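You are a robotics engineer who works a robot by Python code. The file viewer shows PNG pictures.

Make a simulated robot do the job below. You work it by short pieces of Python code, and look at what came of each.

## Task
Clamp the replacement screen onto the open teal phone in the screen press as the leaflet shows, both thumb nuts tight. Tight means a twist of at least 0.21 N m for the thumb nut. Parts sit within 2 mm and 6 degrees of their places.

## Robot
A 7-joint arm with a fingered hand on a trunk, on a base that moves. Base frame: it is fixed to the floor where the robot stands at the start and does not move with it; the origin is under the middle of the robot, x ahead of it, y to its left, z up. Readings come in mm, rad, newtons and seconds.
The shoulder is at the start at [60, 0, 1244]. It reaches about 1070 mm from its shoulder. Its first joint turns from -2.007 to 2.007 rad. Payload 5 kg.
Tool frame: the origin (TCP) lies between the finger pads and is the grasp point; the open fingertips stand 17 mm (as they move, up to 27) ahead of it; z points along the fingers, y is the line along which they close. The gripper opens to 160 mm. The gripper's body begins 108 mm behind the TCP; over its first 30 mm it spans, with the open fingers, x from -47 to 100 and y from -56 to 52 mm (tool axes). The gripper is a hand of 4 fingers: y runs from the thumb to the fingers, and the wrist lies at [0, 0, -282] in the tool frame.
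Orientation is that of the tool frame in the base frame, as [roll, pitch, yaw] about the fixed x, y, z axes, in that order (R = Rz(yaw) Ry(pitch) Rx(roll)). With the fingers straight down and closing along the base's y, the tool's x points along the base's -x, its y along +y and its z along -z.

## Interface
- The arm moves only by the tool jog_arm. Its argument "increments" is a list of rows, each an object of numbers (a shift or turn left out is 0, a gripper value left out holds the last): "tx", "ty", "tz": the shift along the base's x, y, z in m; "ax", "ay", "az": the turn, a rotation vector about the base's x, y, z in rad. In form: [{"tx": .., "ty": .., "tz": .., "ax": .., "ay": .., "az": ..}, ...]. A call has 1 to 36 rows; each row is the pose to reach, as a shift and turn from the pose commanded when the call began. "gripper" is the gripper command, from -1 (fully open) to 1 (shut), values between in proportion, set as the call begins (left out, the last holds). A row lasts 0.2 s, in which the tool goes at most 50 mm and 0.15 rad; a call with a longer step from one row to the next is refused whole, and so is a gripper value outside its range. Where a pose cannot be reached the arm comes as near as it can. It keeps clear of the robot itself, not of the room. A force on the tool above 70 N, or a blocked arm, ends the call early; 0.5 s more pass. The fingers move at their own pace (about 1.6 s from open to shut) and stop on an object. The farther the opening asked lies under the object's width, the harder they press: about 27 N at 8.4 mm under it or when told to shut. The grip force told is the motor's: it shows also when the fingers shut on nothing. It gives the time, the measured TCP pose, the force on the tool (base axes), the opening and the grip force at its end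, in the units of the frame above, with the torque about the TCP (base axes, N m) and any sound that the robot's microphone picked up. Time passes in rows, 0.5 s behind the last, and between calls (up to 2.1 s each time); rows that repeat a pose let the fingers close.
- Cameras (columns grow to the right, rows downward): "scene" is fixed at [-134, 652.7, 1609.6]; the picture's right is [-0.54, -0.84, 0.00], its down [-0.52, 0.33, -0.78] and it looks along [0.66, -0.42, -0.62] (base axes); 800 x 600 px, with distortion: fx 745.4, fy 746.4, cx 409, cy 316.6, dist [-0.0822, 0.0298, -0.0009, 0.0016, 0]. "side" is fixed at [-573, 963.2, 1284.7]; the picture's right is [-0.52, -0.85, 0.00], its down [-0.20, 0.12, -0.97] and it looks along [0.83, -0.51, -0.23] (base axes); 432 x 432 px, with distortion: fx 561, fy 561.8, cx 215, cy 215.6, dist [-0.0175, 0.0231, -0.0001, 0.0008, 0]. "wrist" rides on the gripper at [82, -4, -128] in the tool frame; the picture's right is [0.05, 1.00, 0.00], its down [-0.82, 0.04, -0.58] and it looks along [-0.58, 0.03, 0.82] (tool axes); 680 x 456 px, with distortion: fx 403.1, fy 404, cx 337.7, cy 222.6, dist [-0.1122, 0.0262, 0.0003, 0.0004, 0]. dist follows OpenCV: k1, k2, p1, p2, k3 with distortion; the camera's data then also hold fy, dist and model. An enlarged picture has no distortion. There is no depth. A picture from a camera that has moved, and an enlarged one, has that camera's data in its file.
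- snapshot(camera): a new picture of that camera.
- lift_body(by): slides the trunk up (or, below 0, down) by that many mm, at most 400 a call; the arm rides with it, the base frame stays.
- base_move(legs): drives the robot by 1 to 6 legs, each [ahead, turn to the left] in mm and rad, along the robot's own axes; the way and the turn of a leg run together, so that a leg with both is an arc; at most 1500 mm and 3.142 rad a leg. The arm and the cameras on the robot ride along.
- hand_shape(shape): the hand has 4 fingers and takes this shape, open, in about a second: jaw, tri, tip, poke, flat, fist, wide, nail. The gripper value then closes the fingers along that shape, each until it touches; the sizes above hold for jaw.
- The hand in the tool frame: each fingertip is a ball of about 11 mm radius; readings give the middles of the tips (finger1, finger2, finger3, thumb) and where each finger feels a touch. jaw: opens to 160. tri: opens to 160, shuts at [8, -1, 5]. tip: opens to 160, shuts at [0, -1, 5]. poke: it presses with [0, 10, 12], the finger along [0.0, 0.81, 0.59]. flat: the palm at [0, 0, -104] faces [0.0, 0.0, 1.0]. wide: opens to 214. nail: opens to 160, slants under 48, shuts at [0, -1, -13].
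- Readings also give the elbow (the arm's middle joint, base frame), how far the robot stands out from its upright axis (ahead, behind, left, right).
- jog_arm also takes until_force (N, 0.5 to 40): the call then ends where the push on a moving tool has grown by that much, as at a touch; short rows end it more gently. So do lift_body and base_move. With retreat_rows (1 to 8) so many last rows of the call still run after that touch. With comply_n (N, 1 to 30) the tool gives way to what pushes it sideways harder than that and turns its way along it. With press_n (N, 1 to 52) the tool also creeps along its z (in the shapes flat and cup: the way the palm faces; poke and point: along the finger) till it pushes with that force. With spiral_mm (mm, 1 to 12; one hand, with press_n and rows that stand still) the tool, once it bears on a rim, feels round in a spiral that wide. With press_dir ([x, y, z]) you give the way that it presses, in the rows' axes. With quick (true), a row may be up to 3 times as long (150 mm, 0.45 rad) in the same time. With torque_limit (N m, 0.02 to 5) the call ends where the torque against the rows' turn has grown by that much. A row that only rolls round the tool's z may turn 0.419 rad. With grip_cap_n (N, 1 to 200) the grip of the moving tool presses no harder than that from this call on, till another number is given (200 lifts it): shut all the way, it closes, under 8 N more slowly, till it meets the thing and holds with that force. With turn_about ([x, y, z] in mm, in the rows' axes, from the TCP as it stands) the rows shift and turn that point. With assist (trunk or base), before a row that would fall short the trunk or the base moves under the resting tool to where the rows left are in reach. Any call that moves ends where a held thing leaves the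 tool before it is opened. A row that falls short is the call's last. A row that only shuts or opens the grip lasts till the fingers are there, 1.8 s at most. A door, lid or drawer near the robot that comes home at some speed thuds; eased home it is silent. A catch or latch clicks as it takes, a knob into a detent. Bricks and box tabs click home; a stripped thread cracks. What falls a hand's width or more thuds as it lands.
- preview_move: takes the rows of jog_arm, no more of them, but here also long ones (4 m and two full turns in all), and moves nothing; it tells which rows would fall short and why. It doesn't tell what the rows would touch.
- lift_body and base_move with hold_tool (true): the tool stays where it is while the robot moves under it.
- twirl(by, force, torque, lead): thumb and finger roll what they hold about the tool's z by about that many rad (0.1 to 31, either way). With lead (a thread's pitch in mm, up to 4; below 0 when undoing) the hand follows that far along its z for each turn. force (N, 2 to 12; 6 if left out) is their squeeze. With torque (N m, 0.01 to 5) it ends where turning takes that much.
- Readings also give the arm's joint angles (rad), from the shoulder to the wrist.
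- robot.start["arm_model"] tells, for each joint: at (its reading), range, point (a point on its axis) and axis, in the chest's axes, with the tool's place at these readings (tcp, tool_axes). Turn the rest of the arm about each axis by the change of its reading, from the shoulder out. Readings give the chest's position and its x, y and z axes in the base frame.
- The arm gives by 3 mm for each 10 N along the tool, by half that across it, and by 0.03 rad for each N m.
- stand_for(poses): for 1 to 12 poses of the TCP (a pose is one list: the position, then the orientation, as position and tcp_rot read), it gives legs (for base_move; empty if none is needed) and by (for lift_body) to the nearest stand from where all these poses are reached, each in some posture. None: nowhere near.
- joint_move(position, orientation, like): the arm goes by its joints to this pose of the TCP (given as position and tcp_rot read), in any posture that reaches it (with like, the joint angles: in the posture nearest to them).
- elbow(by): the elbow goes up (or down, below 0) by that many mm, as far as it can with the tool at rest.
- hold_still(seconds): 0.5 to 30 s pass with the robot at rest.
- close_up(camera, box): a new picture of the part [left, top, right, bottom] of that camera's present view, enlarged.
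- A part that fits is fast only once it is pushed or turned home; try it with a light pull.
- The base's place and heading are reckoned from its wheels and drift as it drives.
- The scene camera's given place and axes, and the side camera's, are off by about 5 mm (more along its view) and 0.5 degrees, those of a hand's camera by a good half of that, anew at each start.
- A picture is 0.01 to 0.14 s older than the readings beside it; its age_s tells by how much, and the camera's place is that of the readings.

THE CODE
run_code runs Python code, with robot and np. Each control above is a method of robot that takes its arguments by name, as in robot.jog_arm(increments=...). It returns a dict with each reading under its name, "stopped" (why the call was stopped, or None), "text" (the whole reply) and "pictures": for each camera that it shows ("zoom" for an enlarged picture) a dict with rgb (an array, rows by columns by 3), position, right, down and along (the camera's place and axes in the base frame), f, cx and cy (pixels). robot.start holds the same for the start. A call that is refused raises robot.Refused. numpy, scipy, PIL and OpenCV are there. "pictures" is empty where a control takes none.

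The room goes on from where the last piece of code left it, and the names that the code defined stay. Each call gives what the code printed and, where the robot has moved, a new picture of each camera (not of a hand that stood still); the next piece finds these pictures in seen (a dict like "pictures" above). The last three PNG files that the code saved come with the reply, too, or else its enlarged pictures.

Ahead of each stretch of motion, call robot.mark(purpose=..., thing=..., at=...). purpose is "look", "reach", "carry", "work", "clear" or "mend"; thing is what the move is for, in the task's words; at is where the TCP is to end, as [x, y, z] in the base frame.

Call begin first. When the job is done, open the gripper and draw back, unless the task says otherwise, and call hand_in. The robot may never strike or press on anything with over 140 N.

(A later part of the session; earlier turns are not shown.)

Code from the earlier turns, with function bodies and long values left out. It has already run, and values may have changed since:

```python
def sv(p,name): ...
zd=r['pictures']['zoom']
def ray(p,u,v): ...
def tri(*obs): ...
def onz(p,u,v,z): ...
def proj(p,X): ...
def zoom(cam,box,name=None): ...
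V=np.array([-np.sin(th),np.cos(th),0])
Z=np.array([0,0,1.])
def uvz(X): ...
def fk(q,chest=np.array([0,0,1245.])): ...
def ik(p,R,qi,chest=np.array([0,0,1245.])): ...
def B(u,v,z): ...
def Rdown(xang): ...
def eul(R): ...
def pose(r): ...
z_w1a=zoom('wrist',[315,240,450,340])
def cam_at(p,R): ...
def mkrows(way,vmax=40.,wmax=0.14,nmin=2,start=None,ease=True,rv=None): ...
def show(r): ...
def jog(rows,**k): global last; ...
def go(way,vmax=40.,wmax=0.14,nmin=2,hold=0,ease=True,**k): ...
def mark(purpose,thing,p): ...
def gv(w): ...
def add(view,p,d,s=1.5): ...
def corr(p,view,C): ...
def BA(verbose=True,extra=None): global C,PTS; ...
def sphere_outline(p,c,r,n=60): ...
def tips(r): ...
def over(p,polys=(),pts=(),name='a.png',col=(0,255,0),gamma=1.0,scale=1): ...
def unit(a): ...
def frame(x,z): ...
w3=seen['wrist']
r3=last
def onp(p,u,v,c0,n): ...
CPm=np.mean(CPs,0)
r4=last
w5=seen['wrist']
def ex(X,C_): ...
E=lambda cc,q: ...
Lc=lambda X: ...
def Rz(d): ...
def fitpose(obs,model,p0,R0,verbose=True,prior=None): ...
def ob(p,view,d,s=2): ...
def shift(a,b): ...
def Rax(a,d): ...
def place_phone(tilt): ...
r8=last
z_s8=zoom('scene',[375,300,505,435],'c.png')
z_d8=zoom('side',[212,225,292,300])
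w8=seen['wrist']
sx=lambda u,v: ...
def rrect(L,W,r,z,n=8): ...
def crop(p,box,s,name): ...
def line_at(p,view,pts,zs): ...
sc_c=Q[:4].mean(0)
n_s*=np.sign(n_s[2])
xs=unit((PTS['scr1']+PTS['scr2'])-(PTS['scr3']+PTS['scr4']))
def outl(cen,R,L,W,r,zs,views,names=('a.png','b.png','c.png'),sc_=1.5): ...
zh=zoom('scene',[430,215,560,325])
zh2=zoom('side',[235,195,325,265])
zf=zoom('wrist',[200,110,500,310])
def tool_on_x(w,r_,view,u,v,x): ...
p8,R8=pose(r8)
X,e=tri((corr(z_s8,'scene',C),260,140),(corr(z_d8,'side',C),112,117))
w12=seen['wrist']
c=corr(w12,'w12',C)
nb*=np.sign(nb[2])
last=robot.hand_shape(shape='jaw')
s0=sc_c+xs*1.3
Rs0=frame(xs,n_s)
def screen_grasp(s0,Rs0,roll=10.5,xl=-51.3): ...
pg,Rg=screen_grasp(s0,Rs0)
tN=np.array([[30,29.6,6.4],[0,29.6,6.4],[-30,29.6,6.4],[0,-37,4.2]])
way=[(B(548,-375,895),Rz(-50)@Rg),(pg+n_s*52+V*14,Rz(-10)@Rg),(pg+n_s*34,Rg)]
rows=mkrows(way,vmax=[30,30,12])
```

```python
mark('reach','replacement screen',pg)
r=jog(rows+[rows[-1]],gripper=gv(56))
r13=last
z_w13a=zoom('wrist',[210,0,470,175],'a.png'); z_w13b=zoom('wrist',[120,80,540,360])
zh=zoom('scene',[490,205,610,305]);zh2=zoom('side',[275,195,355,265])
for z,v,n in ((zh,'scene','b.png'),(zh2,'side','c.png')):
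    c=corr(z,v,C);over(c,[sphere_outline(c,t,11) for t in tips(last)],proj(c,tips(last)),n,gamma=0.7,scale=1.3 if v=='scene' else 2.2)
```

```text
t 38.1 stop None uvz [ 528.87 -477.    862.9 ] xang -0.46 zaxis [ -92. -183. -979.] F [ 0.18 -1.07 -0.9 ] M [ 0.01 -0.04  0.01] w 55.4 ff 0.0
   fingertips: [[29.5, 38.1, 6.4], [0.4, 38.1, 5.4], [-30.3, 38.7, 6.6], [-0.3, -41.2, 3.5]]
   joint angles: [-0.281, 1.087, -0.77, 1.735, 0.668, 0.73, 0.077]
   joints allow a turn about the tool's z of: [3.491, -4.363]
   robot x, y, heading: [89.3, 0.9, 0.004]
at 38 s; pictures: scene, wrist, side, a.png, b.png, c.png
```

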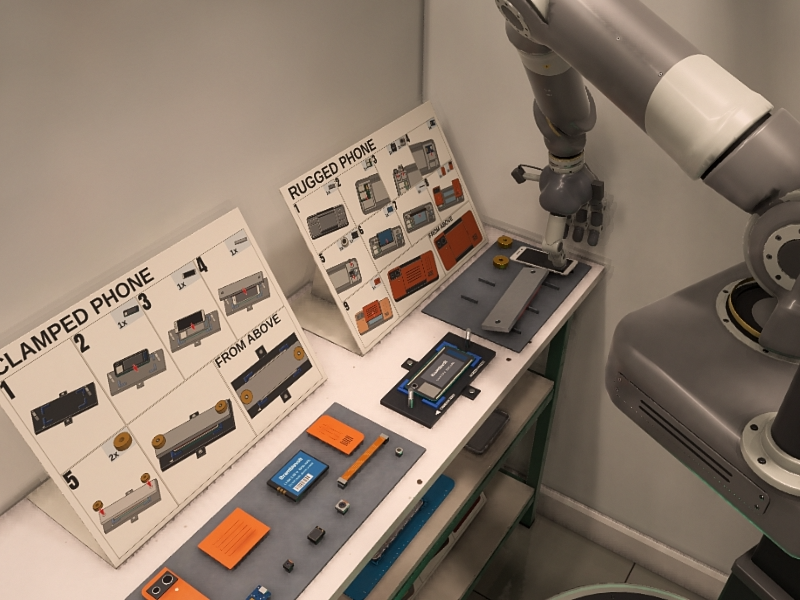

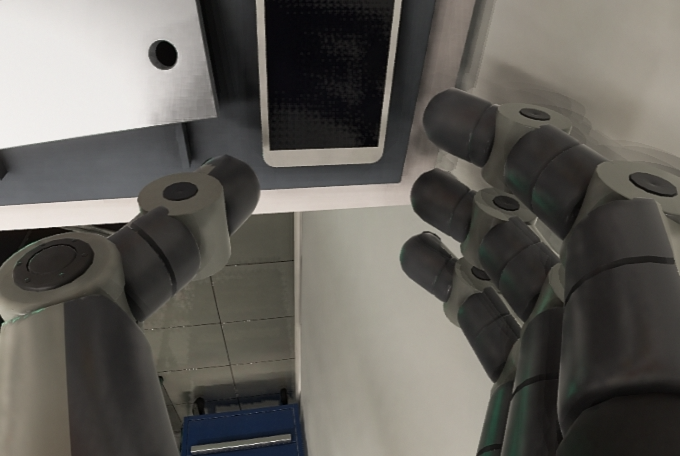

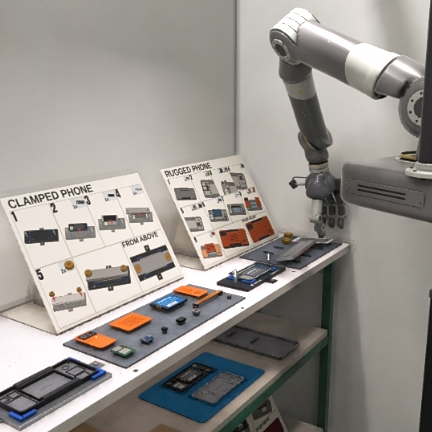

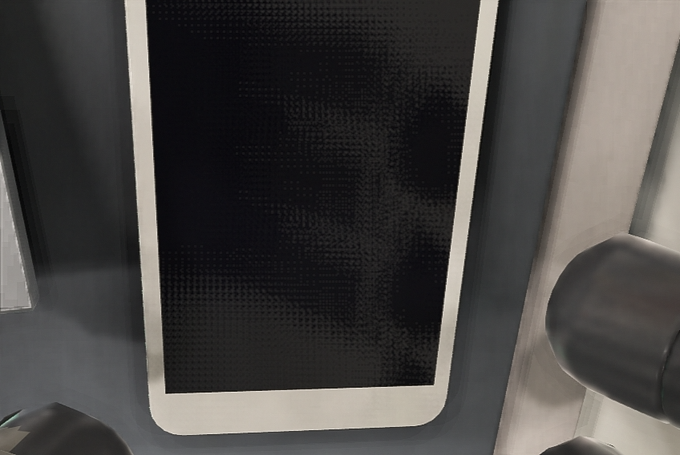

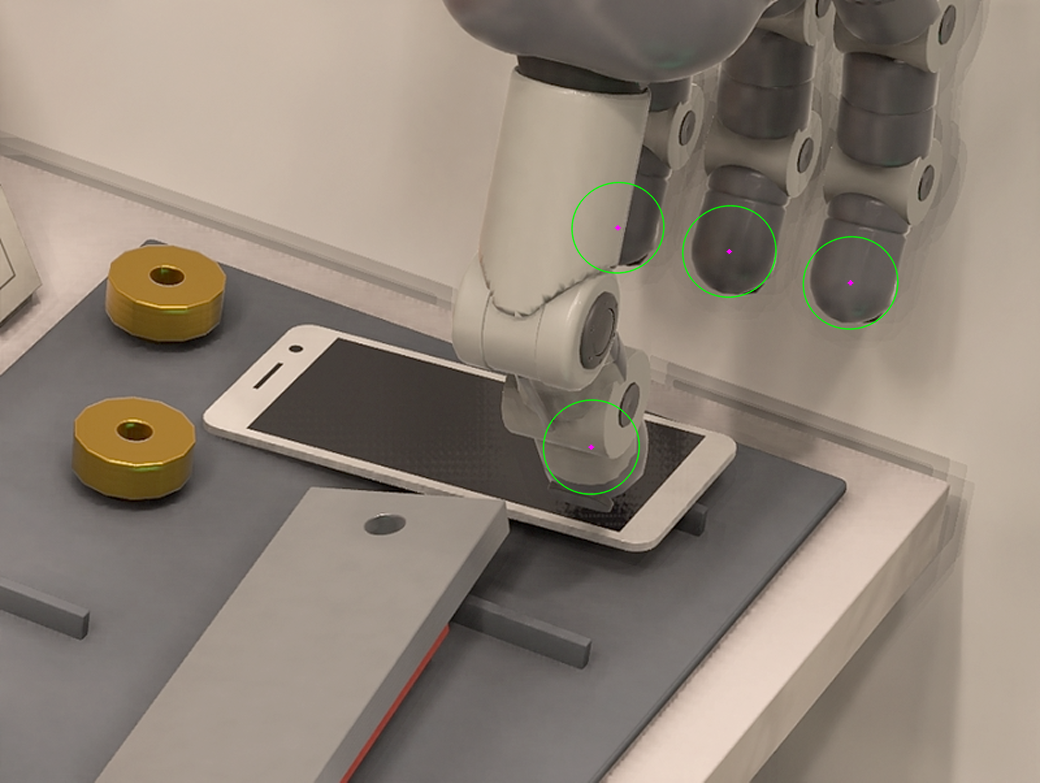

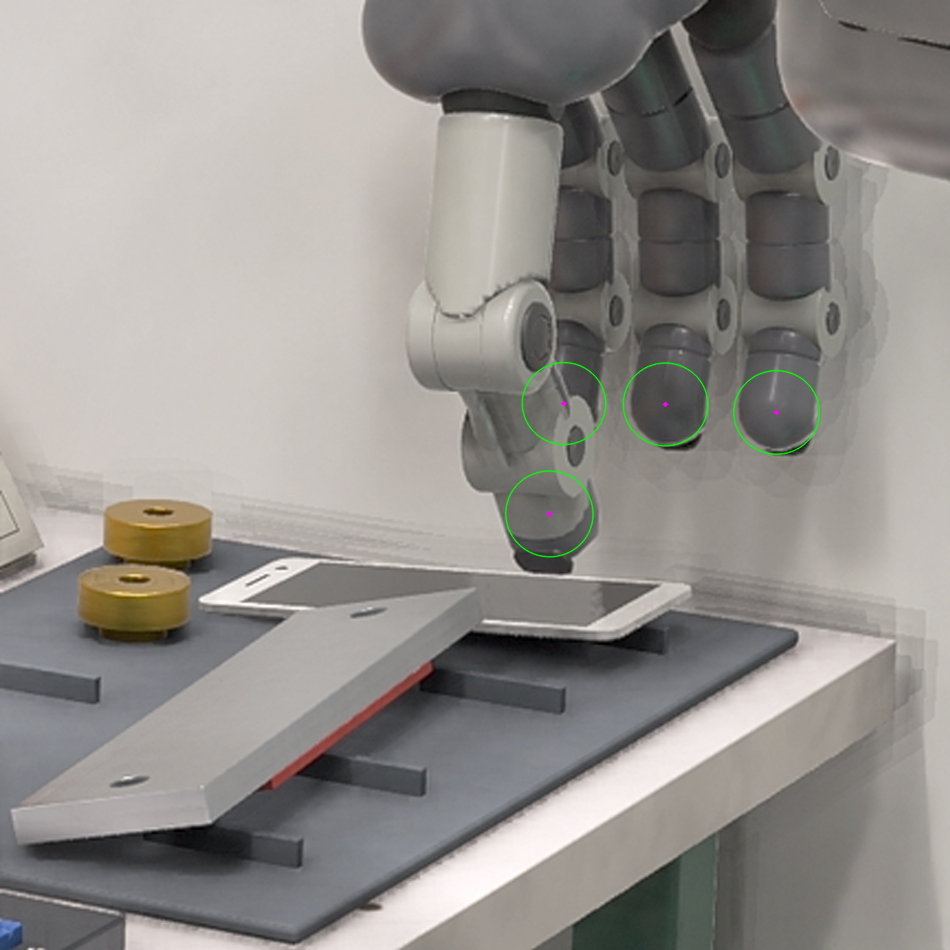

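```python
w13=seen['wrist']
c=corr(z_w13a,'w13',C)
for n,q in (('scr3',(165,393)),('scr4',(434,385))): print(n,uvz(onp(c,*q,sc_c,n_s)),uvz(PTS[n]))
print('edges',[((onp(c,*q,sc_c,n_s)-s0)@Rs0) for q in [(125,0),(148,390),(498,0),(448,385),(300,430)]])
print('bar corner',uvz(onp(c,32,308,PTS['bar1'],nb)),uvz(onp(corr(w13,'w13',C),163,54,PTS['bar1'],nb)),uvz(PTS['holeFar']))
p_,R_=pose(last)
print('cam in tool',R_.T@(w13['position']-p_),CPm)
print('tips',(tips(last)-s0)@Rs0)
```

```text
scr3 [ 524.18 -454.92  818.26] [ 524.39 -456.29  818.28]
scr4 [ 523.47 -505.17  818.2 ] [ 523.96 -505.89  818.17]
edges [array([10.11, 28.91,  0.  ]), array([-50.71,  29.14,   0.  ]), array([ 11.91, -27.01,   0.  ]), array([-51.73, -26.86,   0.  ]), array([-59.98,   1.31,   0.  ])]
bar corner [ 546.43 -435.32  829.17] [ 569.12 -418.26  822.82] [ 566.96 -420.1   823.87]
cam in tool [  81.3    -3.92 -126.15] [  81.38   -4.19 -126.09]
tips [[-20.83 -34.38  45.53]
 [-49.92 -34.23  46.68]
 [-80.63 -35.09  45.79]
 [-50.8   44.05  33.87]]
at 38 s; pictures: none, as the robot has not moved
```

```python
s1=s0+Rs0[:,1]*1.0
p_,R_=pose(last)
pg,Rg=screen_grasp(s1,Rs0,xl=-50.3);pg=pg+Rs0[:,1]*1.6
print(uvz(pg-p_))
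rows=[mkrows([(pg+n_s*h,Rg)],nmin=1,ease=False)[-1] for h in (29,22,15,9,5,2.5,1,0)]
r=jog(rows,until_force=2.5)
r14=last
print('tips',(tips(last)-s1)@Rs0,uvz(tips(last)))
z_w14=zoom('wrist',[170,40,530,300],'a.png')
zh=zoom('scene',[515,230,605,295]);zh2=zoom('side',[295,215,350,260])
over(zh,name='b.png',gamma=0.7,scale=1.3);over(zh2,name='c.png',gamma=0.7,scale=2.2)
```

```text
[ -2.8    1.94 -33.51]
t 40.3 stop stopped in row 8: the force on the tool changed by as much as was asked; the commanded pose now lies on the row's line, as far along as the tool got uvz [ 524.84 -474.74  831.1 ] xang -0.35 zaxis [ -84. -178. -980.] F [ 0.06 -0.36  1.2 ] M [0.   0.   0.03] w 55.6 ff 0.1
   fingertips: [[29.5, 38.1, 6.4], [0.4, 38.1, 5.4], [-30.3, 38.7, 6.6], [-0.3, -41.2, 3.5]]
   touch: [-, -, -, [8.2, -45.6, 18.0]]
   joint angles: [-0.244, 1.126, -0.717, 1.726, 0.721, 0.672, 0.065]
   joints allow a turn about the tool's z of: [3.316, -4.363]
   robot x, y, heading: [89.3, 0.9, 0.004]
   stopped in row 8: the force on the tool changed by as much as was asked; the commanded pose now lies on the row's line, as far along as the tool got
tips [[-22.05 -33.15  13.55]
 [-51.15 -33.07  14.47]
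 [-81.84 -33.98  13.32]
 [-52.09  45.27   2.02]] [[ 554.04 -513.55  829.13]
 [ 525.13 -513.19  832.55]
 [ 494.44 -513.81  834.06]
 [ 523.88 -434.82  820.36]]
at 40 s; pictures: scene, wrist, side, a.png, b.png, c.png
```

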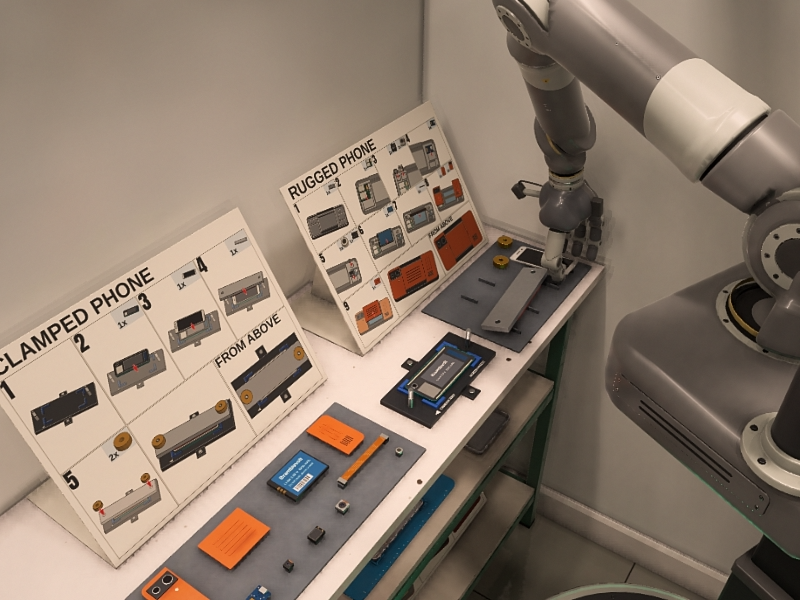

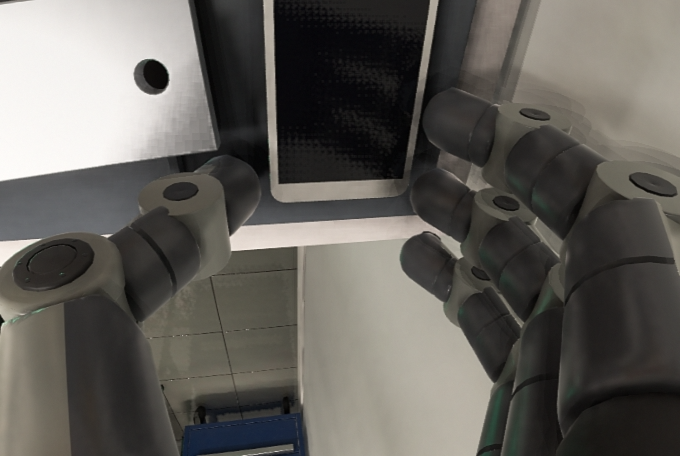

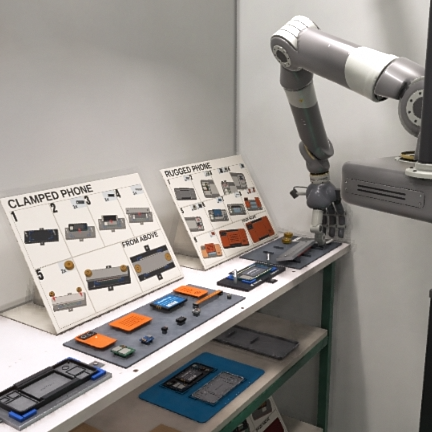

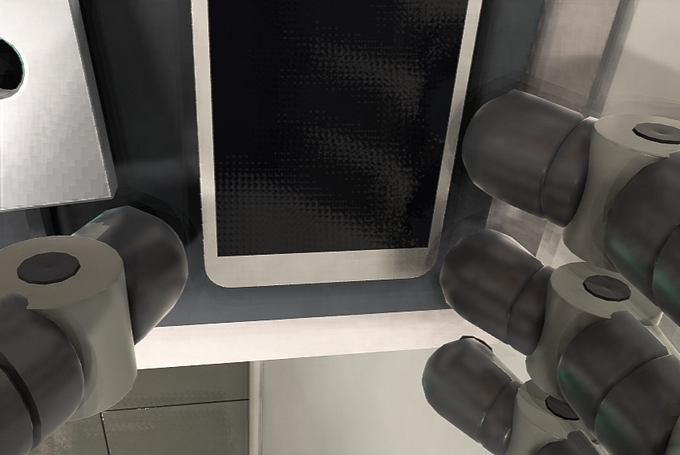

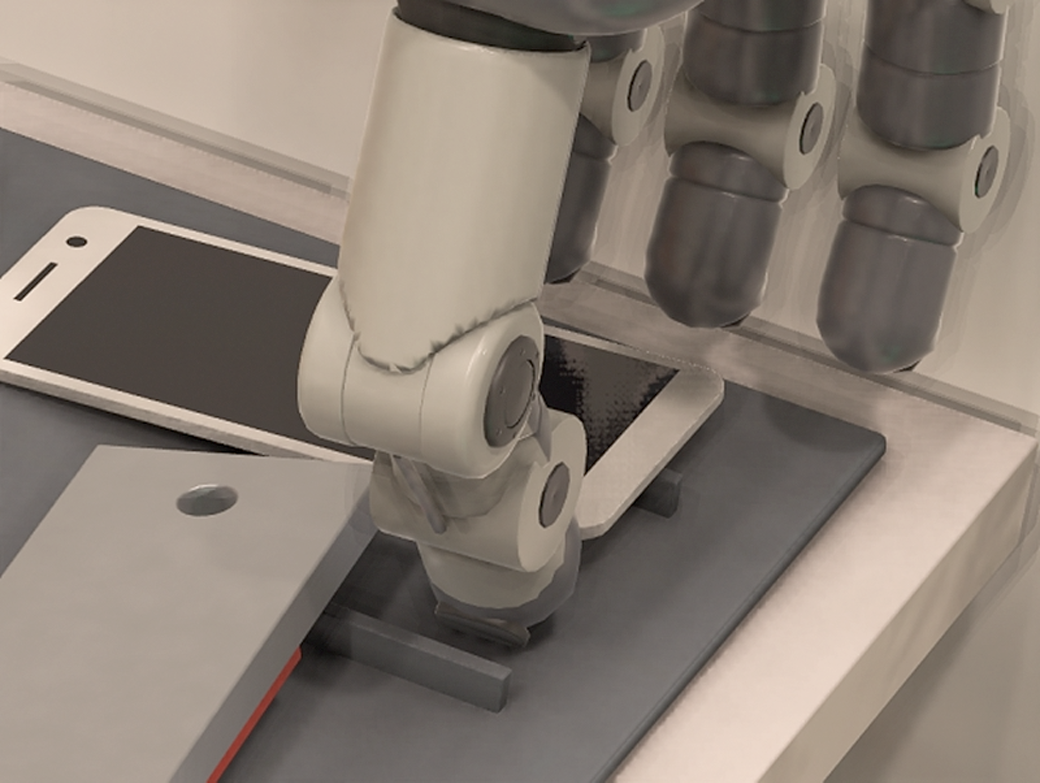

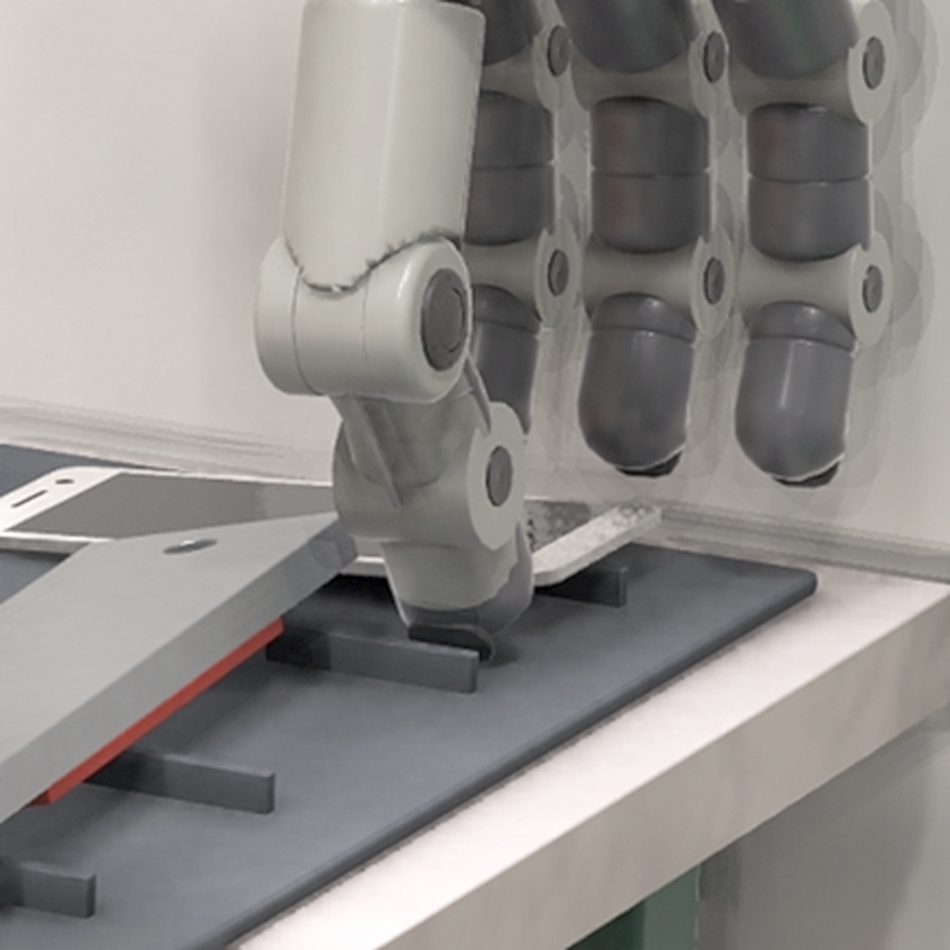

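```python
add('w13',z_w13a,dict(scr3=(165,393),scr4=(434,385)),1.2);add('w14',z_w14,dict(scr3=(217,256),scr4=(428,247)),1.2)
add('scene',zh,dict(scr1=(139/1.3,226/1.3),scr2=(4/1.3,358/1.3),scr4=(682/1.3,371/1.3),fcam=(76/1.3,242/1.3)),2)
BA(verbose=False,extra=ex)
for k in ['wrist','w13','w14']: print(k,C[k][:3],np.degrees(C[k][3:]))
for n in ['studL','studR','scr1','scr2','scr3','scr4','fcam','nutA','nutB','mat1']: print(n,uvz(PTS[n]))
Q=np.array([PTS[n] for n in('scr1','scr2','scr3','scr4','fcam')]);sc_c=Q[:4].mean(0)
xs=unit((PTS['scr1']+PTS['scr2'])-(PTS['scr3']+PTS['scr4']));n_s=unit(np.cross(xs,V));Rs0=frame(xs,n_s);s1=sc_c+xs*1.3
print((tips(last)-s1)@Rs0)
for z,v,n,s in ((z_w14,'w14','a.png',1.5),(zh,'scene','b.png',1.3),(zh2,'side','c.png',2.2)):
    c=corr(z,v,C);over(c,[sphere_outline(c,t,10) for t in tips(last)]+[proj(c,s1+rrect(121.5,56,6,h)@Rs0.T) for h in (0,-2.5)],proj(c,tips(last)),n,gamma=0.7,scale=s)
```

```text
wrist [0.76 1.95 4.3 ] [-0.16 -0.01  0.11]
w13 [ 0.29 -0.32 -0.05] [-0.01 -0.01  0.02]
w14 [-0.25  0.07 -0.16] [ 0.01  0.01 -0.01]
studL [572.8 -12.8 847. ]
studR [ 571.49 -180.87  847.  ]
scr1 [ 623.41 -506.36  809.62]
scr2 [ 623.66 -456.97  809.7 ]
scr3 [ 524.53 -455.69  818.42]
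scr4 [ 523.93 -505.74  818.22]
fcam [ 630.15 -496.75  809.17]
nutA [ 665.28 -491.2   821.17]
nutB [ 639.02 -424.53  821.16]
mat1 [ 492.67 -525.28  804.44]
[[-22.07 -32.55  13.36]
 [-51.18 -32.48  14.26]
 [-81.87 -33.38  13.1 ]
 [-52.11  45.89   2.01]]
at 40 s; pictures: a.png, b.png, c.png
```

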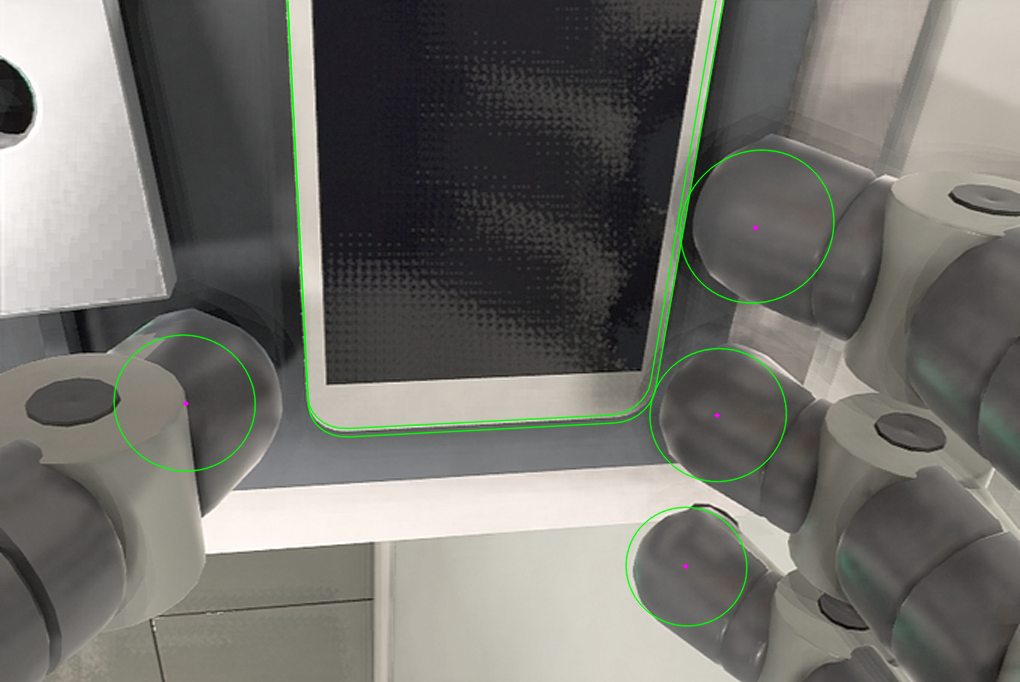

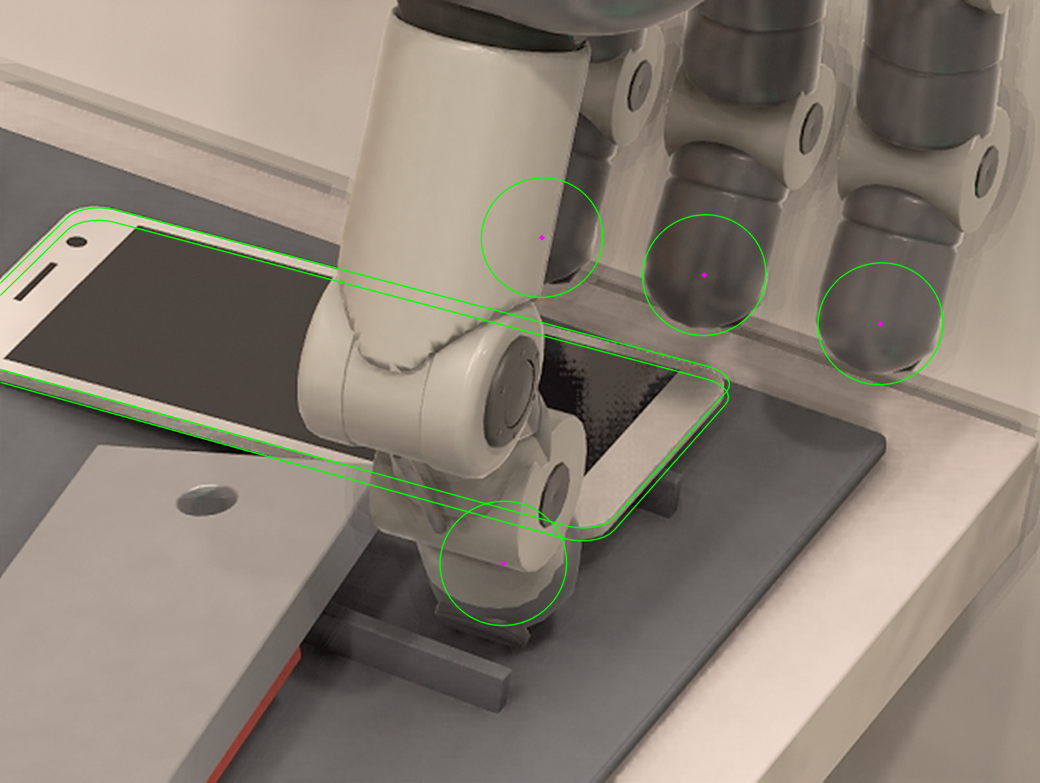

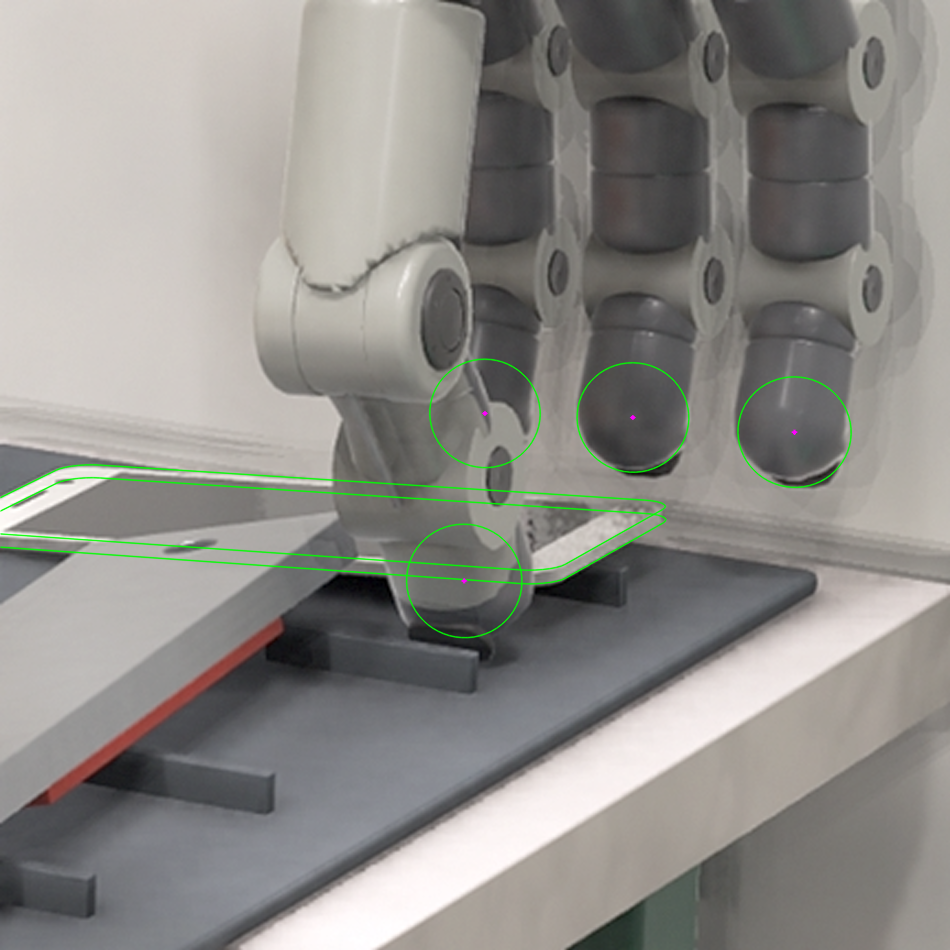

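```python
p_,R_=pose(last)
th_=tips(last)[3]
dR=Rax(Rs0[:,0],2.4)
pn=th_+dR@(p_-th_)+Z*0.2-V*0.5
r=go([(pn,dR@R_)],nmin=1,ease=False)
print((tips(last)-s1)@Rs0)
r=jog([{}]*4 if False else [dict(tx=0.0)]*5,gripper=1.0,grip_cap_n=10)
r15=last
print((tips(last)-s1)@Rs0)
z_w15=zoom('wrist',[170,40,530,300],'a.png')
zh=zoom('scene',[505,230,605,295]);zh2=zoom('side',[295,215,350,260])
over(zh,name='b.png',gamma=0.7,scale=1.3);over(zh2,name='c.png',gamma=0.7,scale=2.2)
```

```text
t 40.9 stop None uvz [ 525.69 -476.    829.3 ] xang -0.58 zaxis [ -83. -135. -987.] F [ 0.66 -0.96  0.8 ] M [ 0.06  0.01 -0.03] w 55.6 ff 0.0
   fingertips: [[29.5, 38.1, 6.4], [0.4, 38.1, 5.4], [-30.3, 38.7, 6.6], [-0.3, -41.2, 3.5]]
   touch: [-, -, -, [8.6, -46.2, 18.8]]
   joint angles: [-0.215, 1.131, -0.709, 1.695, 0.695, 0.726, 0.051]
   joints allow a turn about the tool's z of: [3.491, -4.363]
   robot x, y, heading: [89.3, 0.9, 0.004]
[[-21.2  -33.91  10.03]
 [-50.3  -33.76  10.88]
 [-81.   -34.5    9.62]
 [-50.91  45.07   2.03]]
t 43.0 stop None uvz [ 525.81 -475.51  829.5 ] xang -0.58 zaxis [ -83. -137. -987.] F [0.7  0.34 0.9 ] M [-0.02 -0.03 -0.01] w 34.1 ff 2.4
   mean force: [0.05, -0.11, 0.25]
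   fingertips: [[30.3, 32.0, 7.0], [0.1, 32.1, 6.9], [-30.4, 10.5, 6.6], [-0.5, -34.7, 5.3]]
   touch: [[23.6, 29.9, 19.1], [-4.1, 31.1, 19.1], -, [0.5, -24.5, 10.4]]
   joint angles: [-0.215, 1.131, -0.709, 1.696, 0.696, 0.724, 0.051]
   joints allow a turn about the tool's z of: [3.491, -4.363]
   robot x, y, heading: [89.3, 0.9, 0.004]
[[-20.3  -27.46   8.89]
 [-50.5  -27.52   8.85]
 [-80.97  -6.07   6.03]
 [-51.02  38.86   1.26]]
at 43 s; pictures: scene, wrist, side, a.png, b.png, c.png
```

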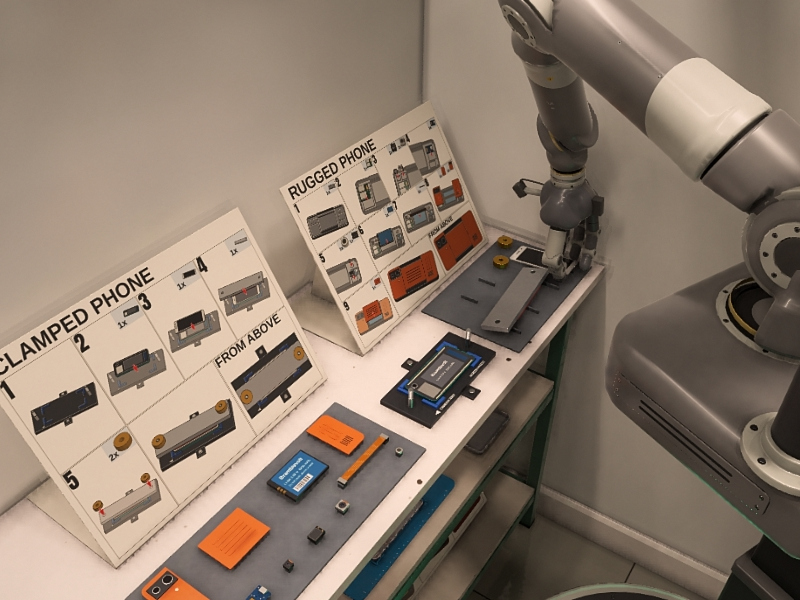

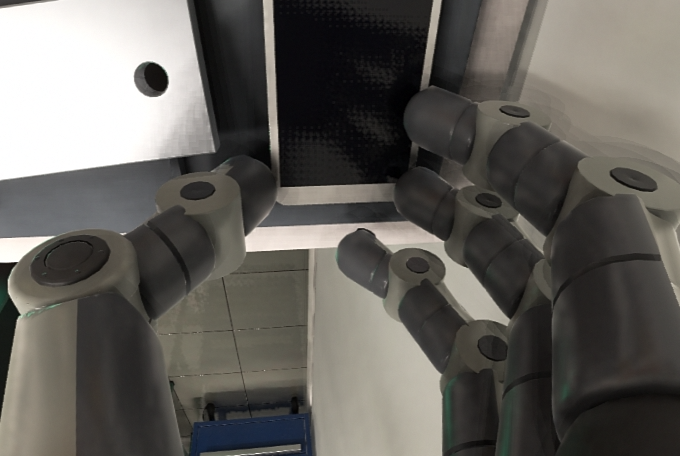

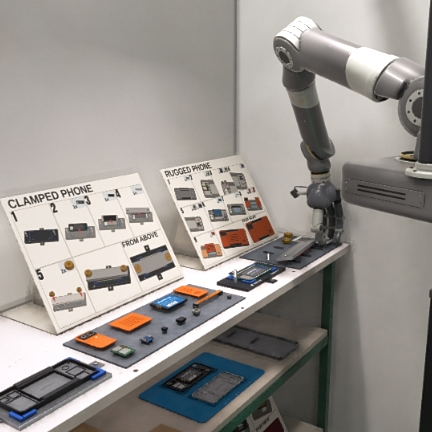

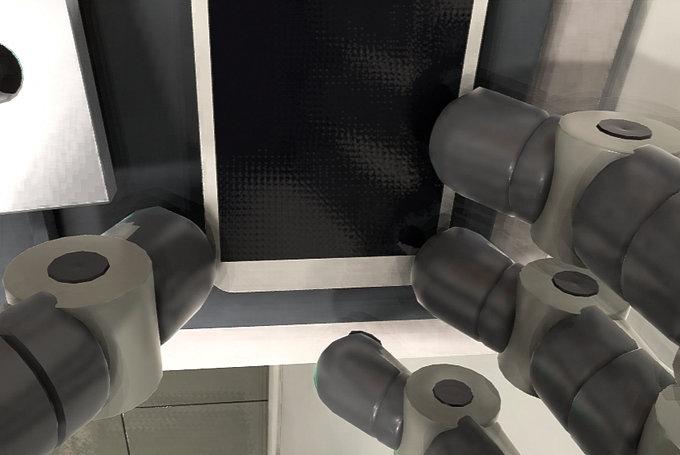

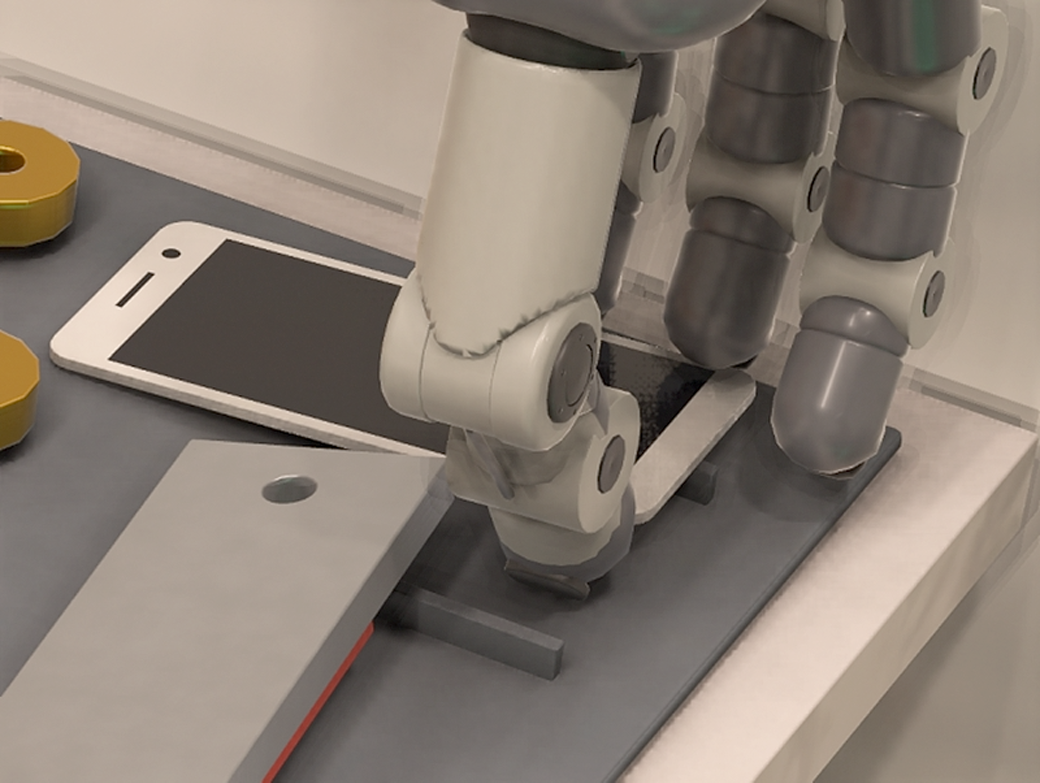

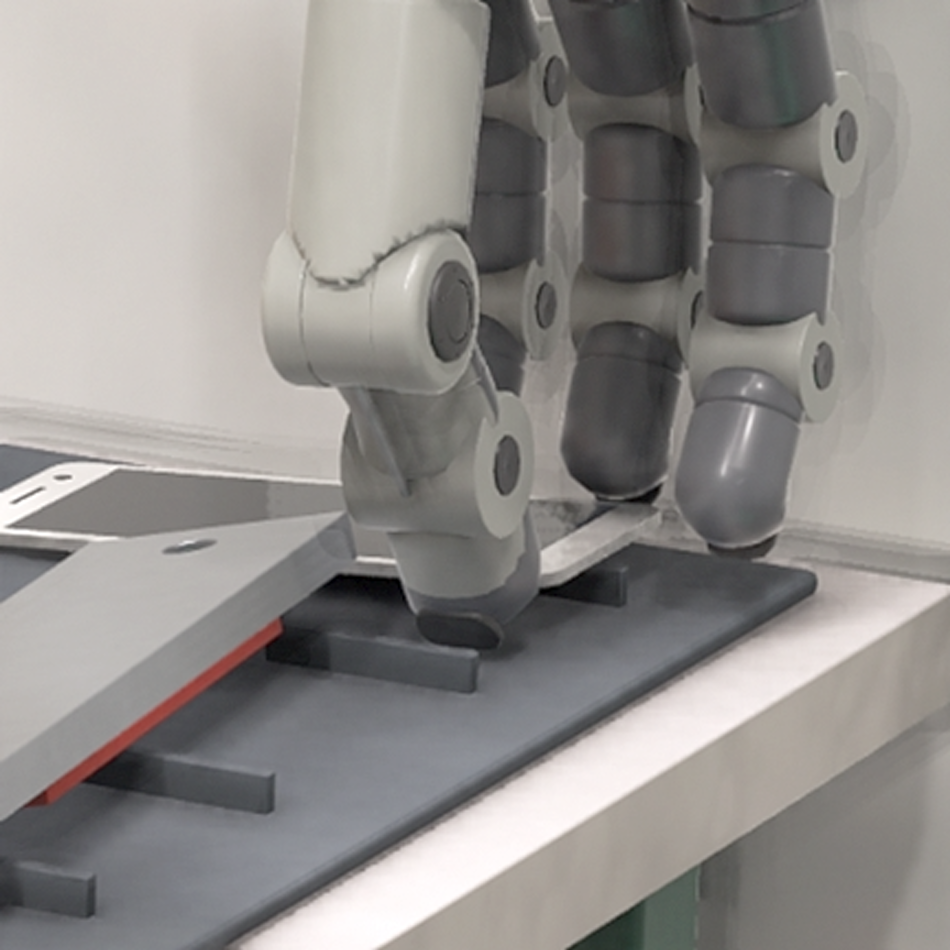

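```python
last=robot.hold_still(seconds=0.8);show(last)
z_w16=zoom('wrist',[170,40,530,300],'a.png')
zh2=zoom('side',[295,215,350,260]);over(zh2,name='c.png',gamma=0.7,scale=2.2)
```

```text
t 43.8 stop None uvz [ 525.81 -475.51  829.6 ] xang -0.58 zaxis [ -83. -137. -987.] F [ 0.12 -0.71  0.5 ] M [-0.01 -0.02  0.01] w 30.1 ff 9.9
   mean force: [0.26, -0.29, 0.56]
   fingertips: [[29.8, 27.9, 5.1], [0.3, 25.4, 4.9], [-29.9, 6.0, 4.9], [0.5, -25.5, 2.3]]
   touch: [[25.5, 27.1, 16.6], -, -, [1.0, -26.9, 15.9]]
   joint angles: [-0.215, 1.129, -0.709, 1.696, 0.696, 0.724, 0.051]
   robot x, y, heading: [89.3, 0.9, 0.004]
at 44 s; pictures: scene, wrist, side, a.png, c.png
```

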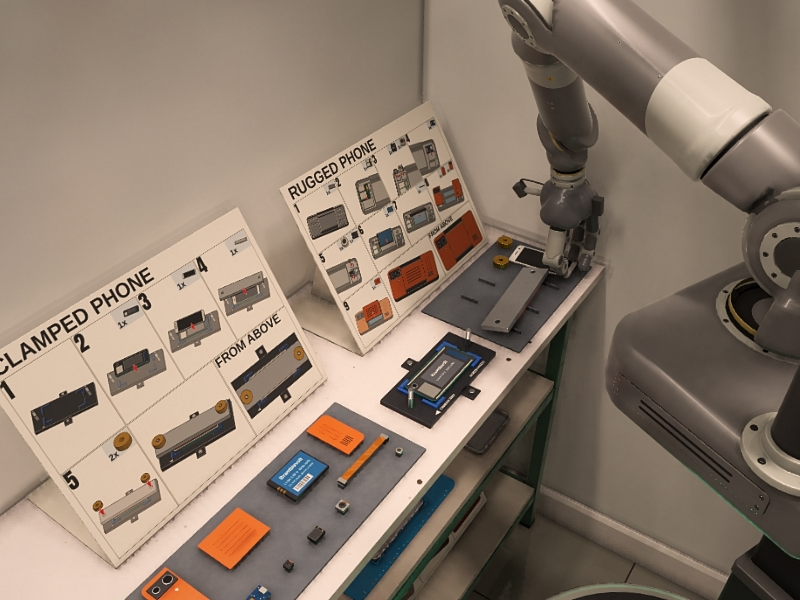

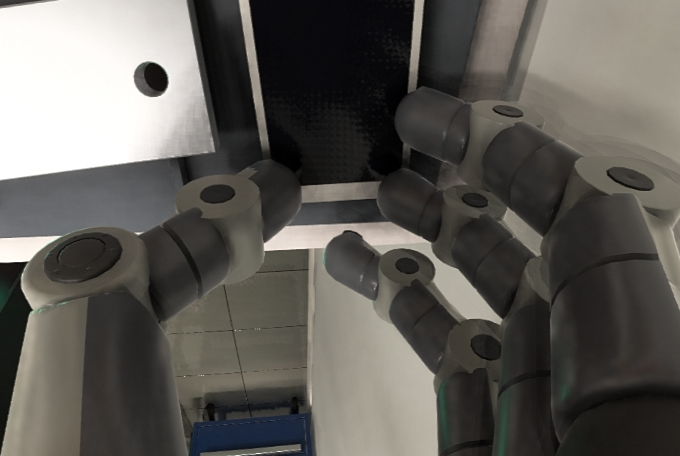

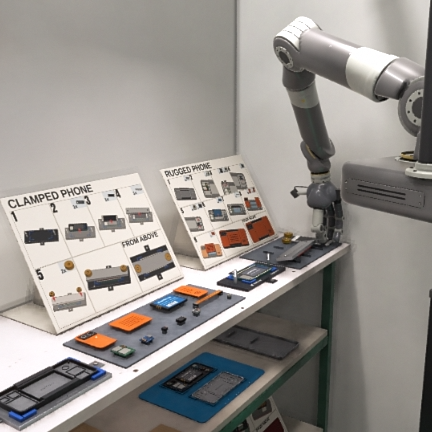

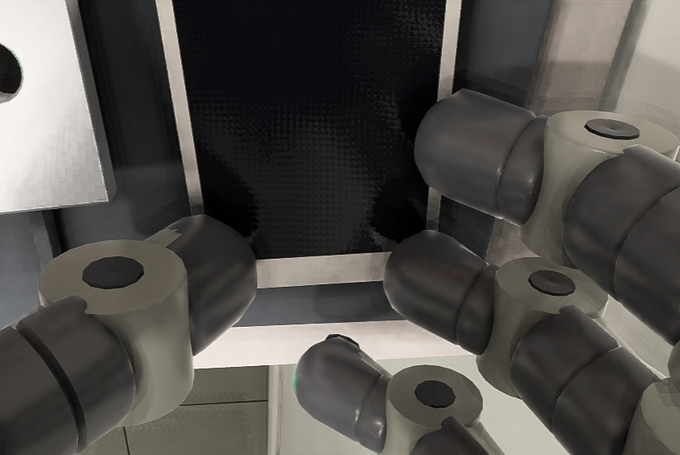

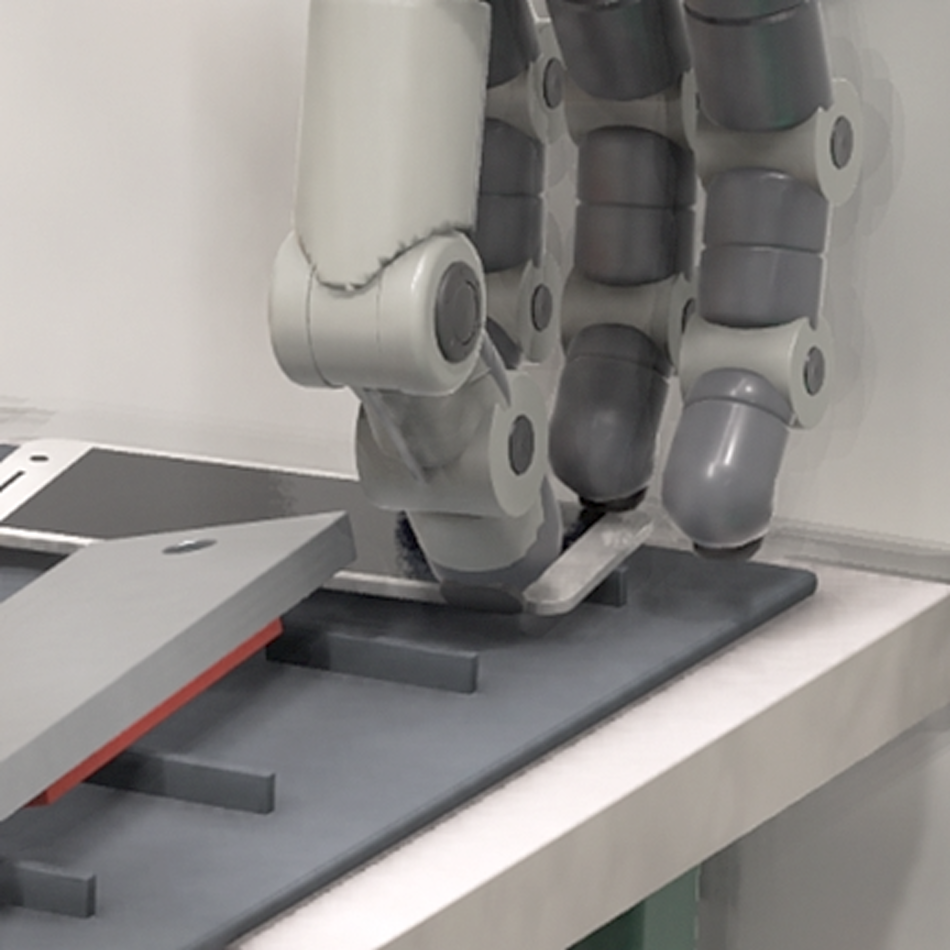

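```python
r16=last
zh=zoom('scene',[500,230,595,295]);over(zh,name='a.png',gamma=0.7,scale=1)
zh3=zoom('side',[275,218,345,262]);over(zh3,name='b.png',gamma=0.7,scale=2.2)
z_w16b=zoom('wrist',[225,0,475,240]);over(z_w16b,name='c.png',gamma=0.6,scale=1.5)
```

```text
at 44 s; pictures: a.png, b.png, c.png
```

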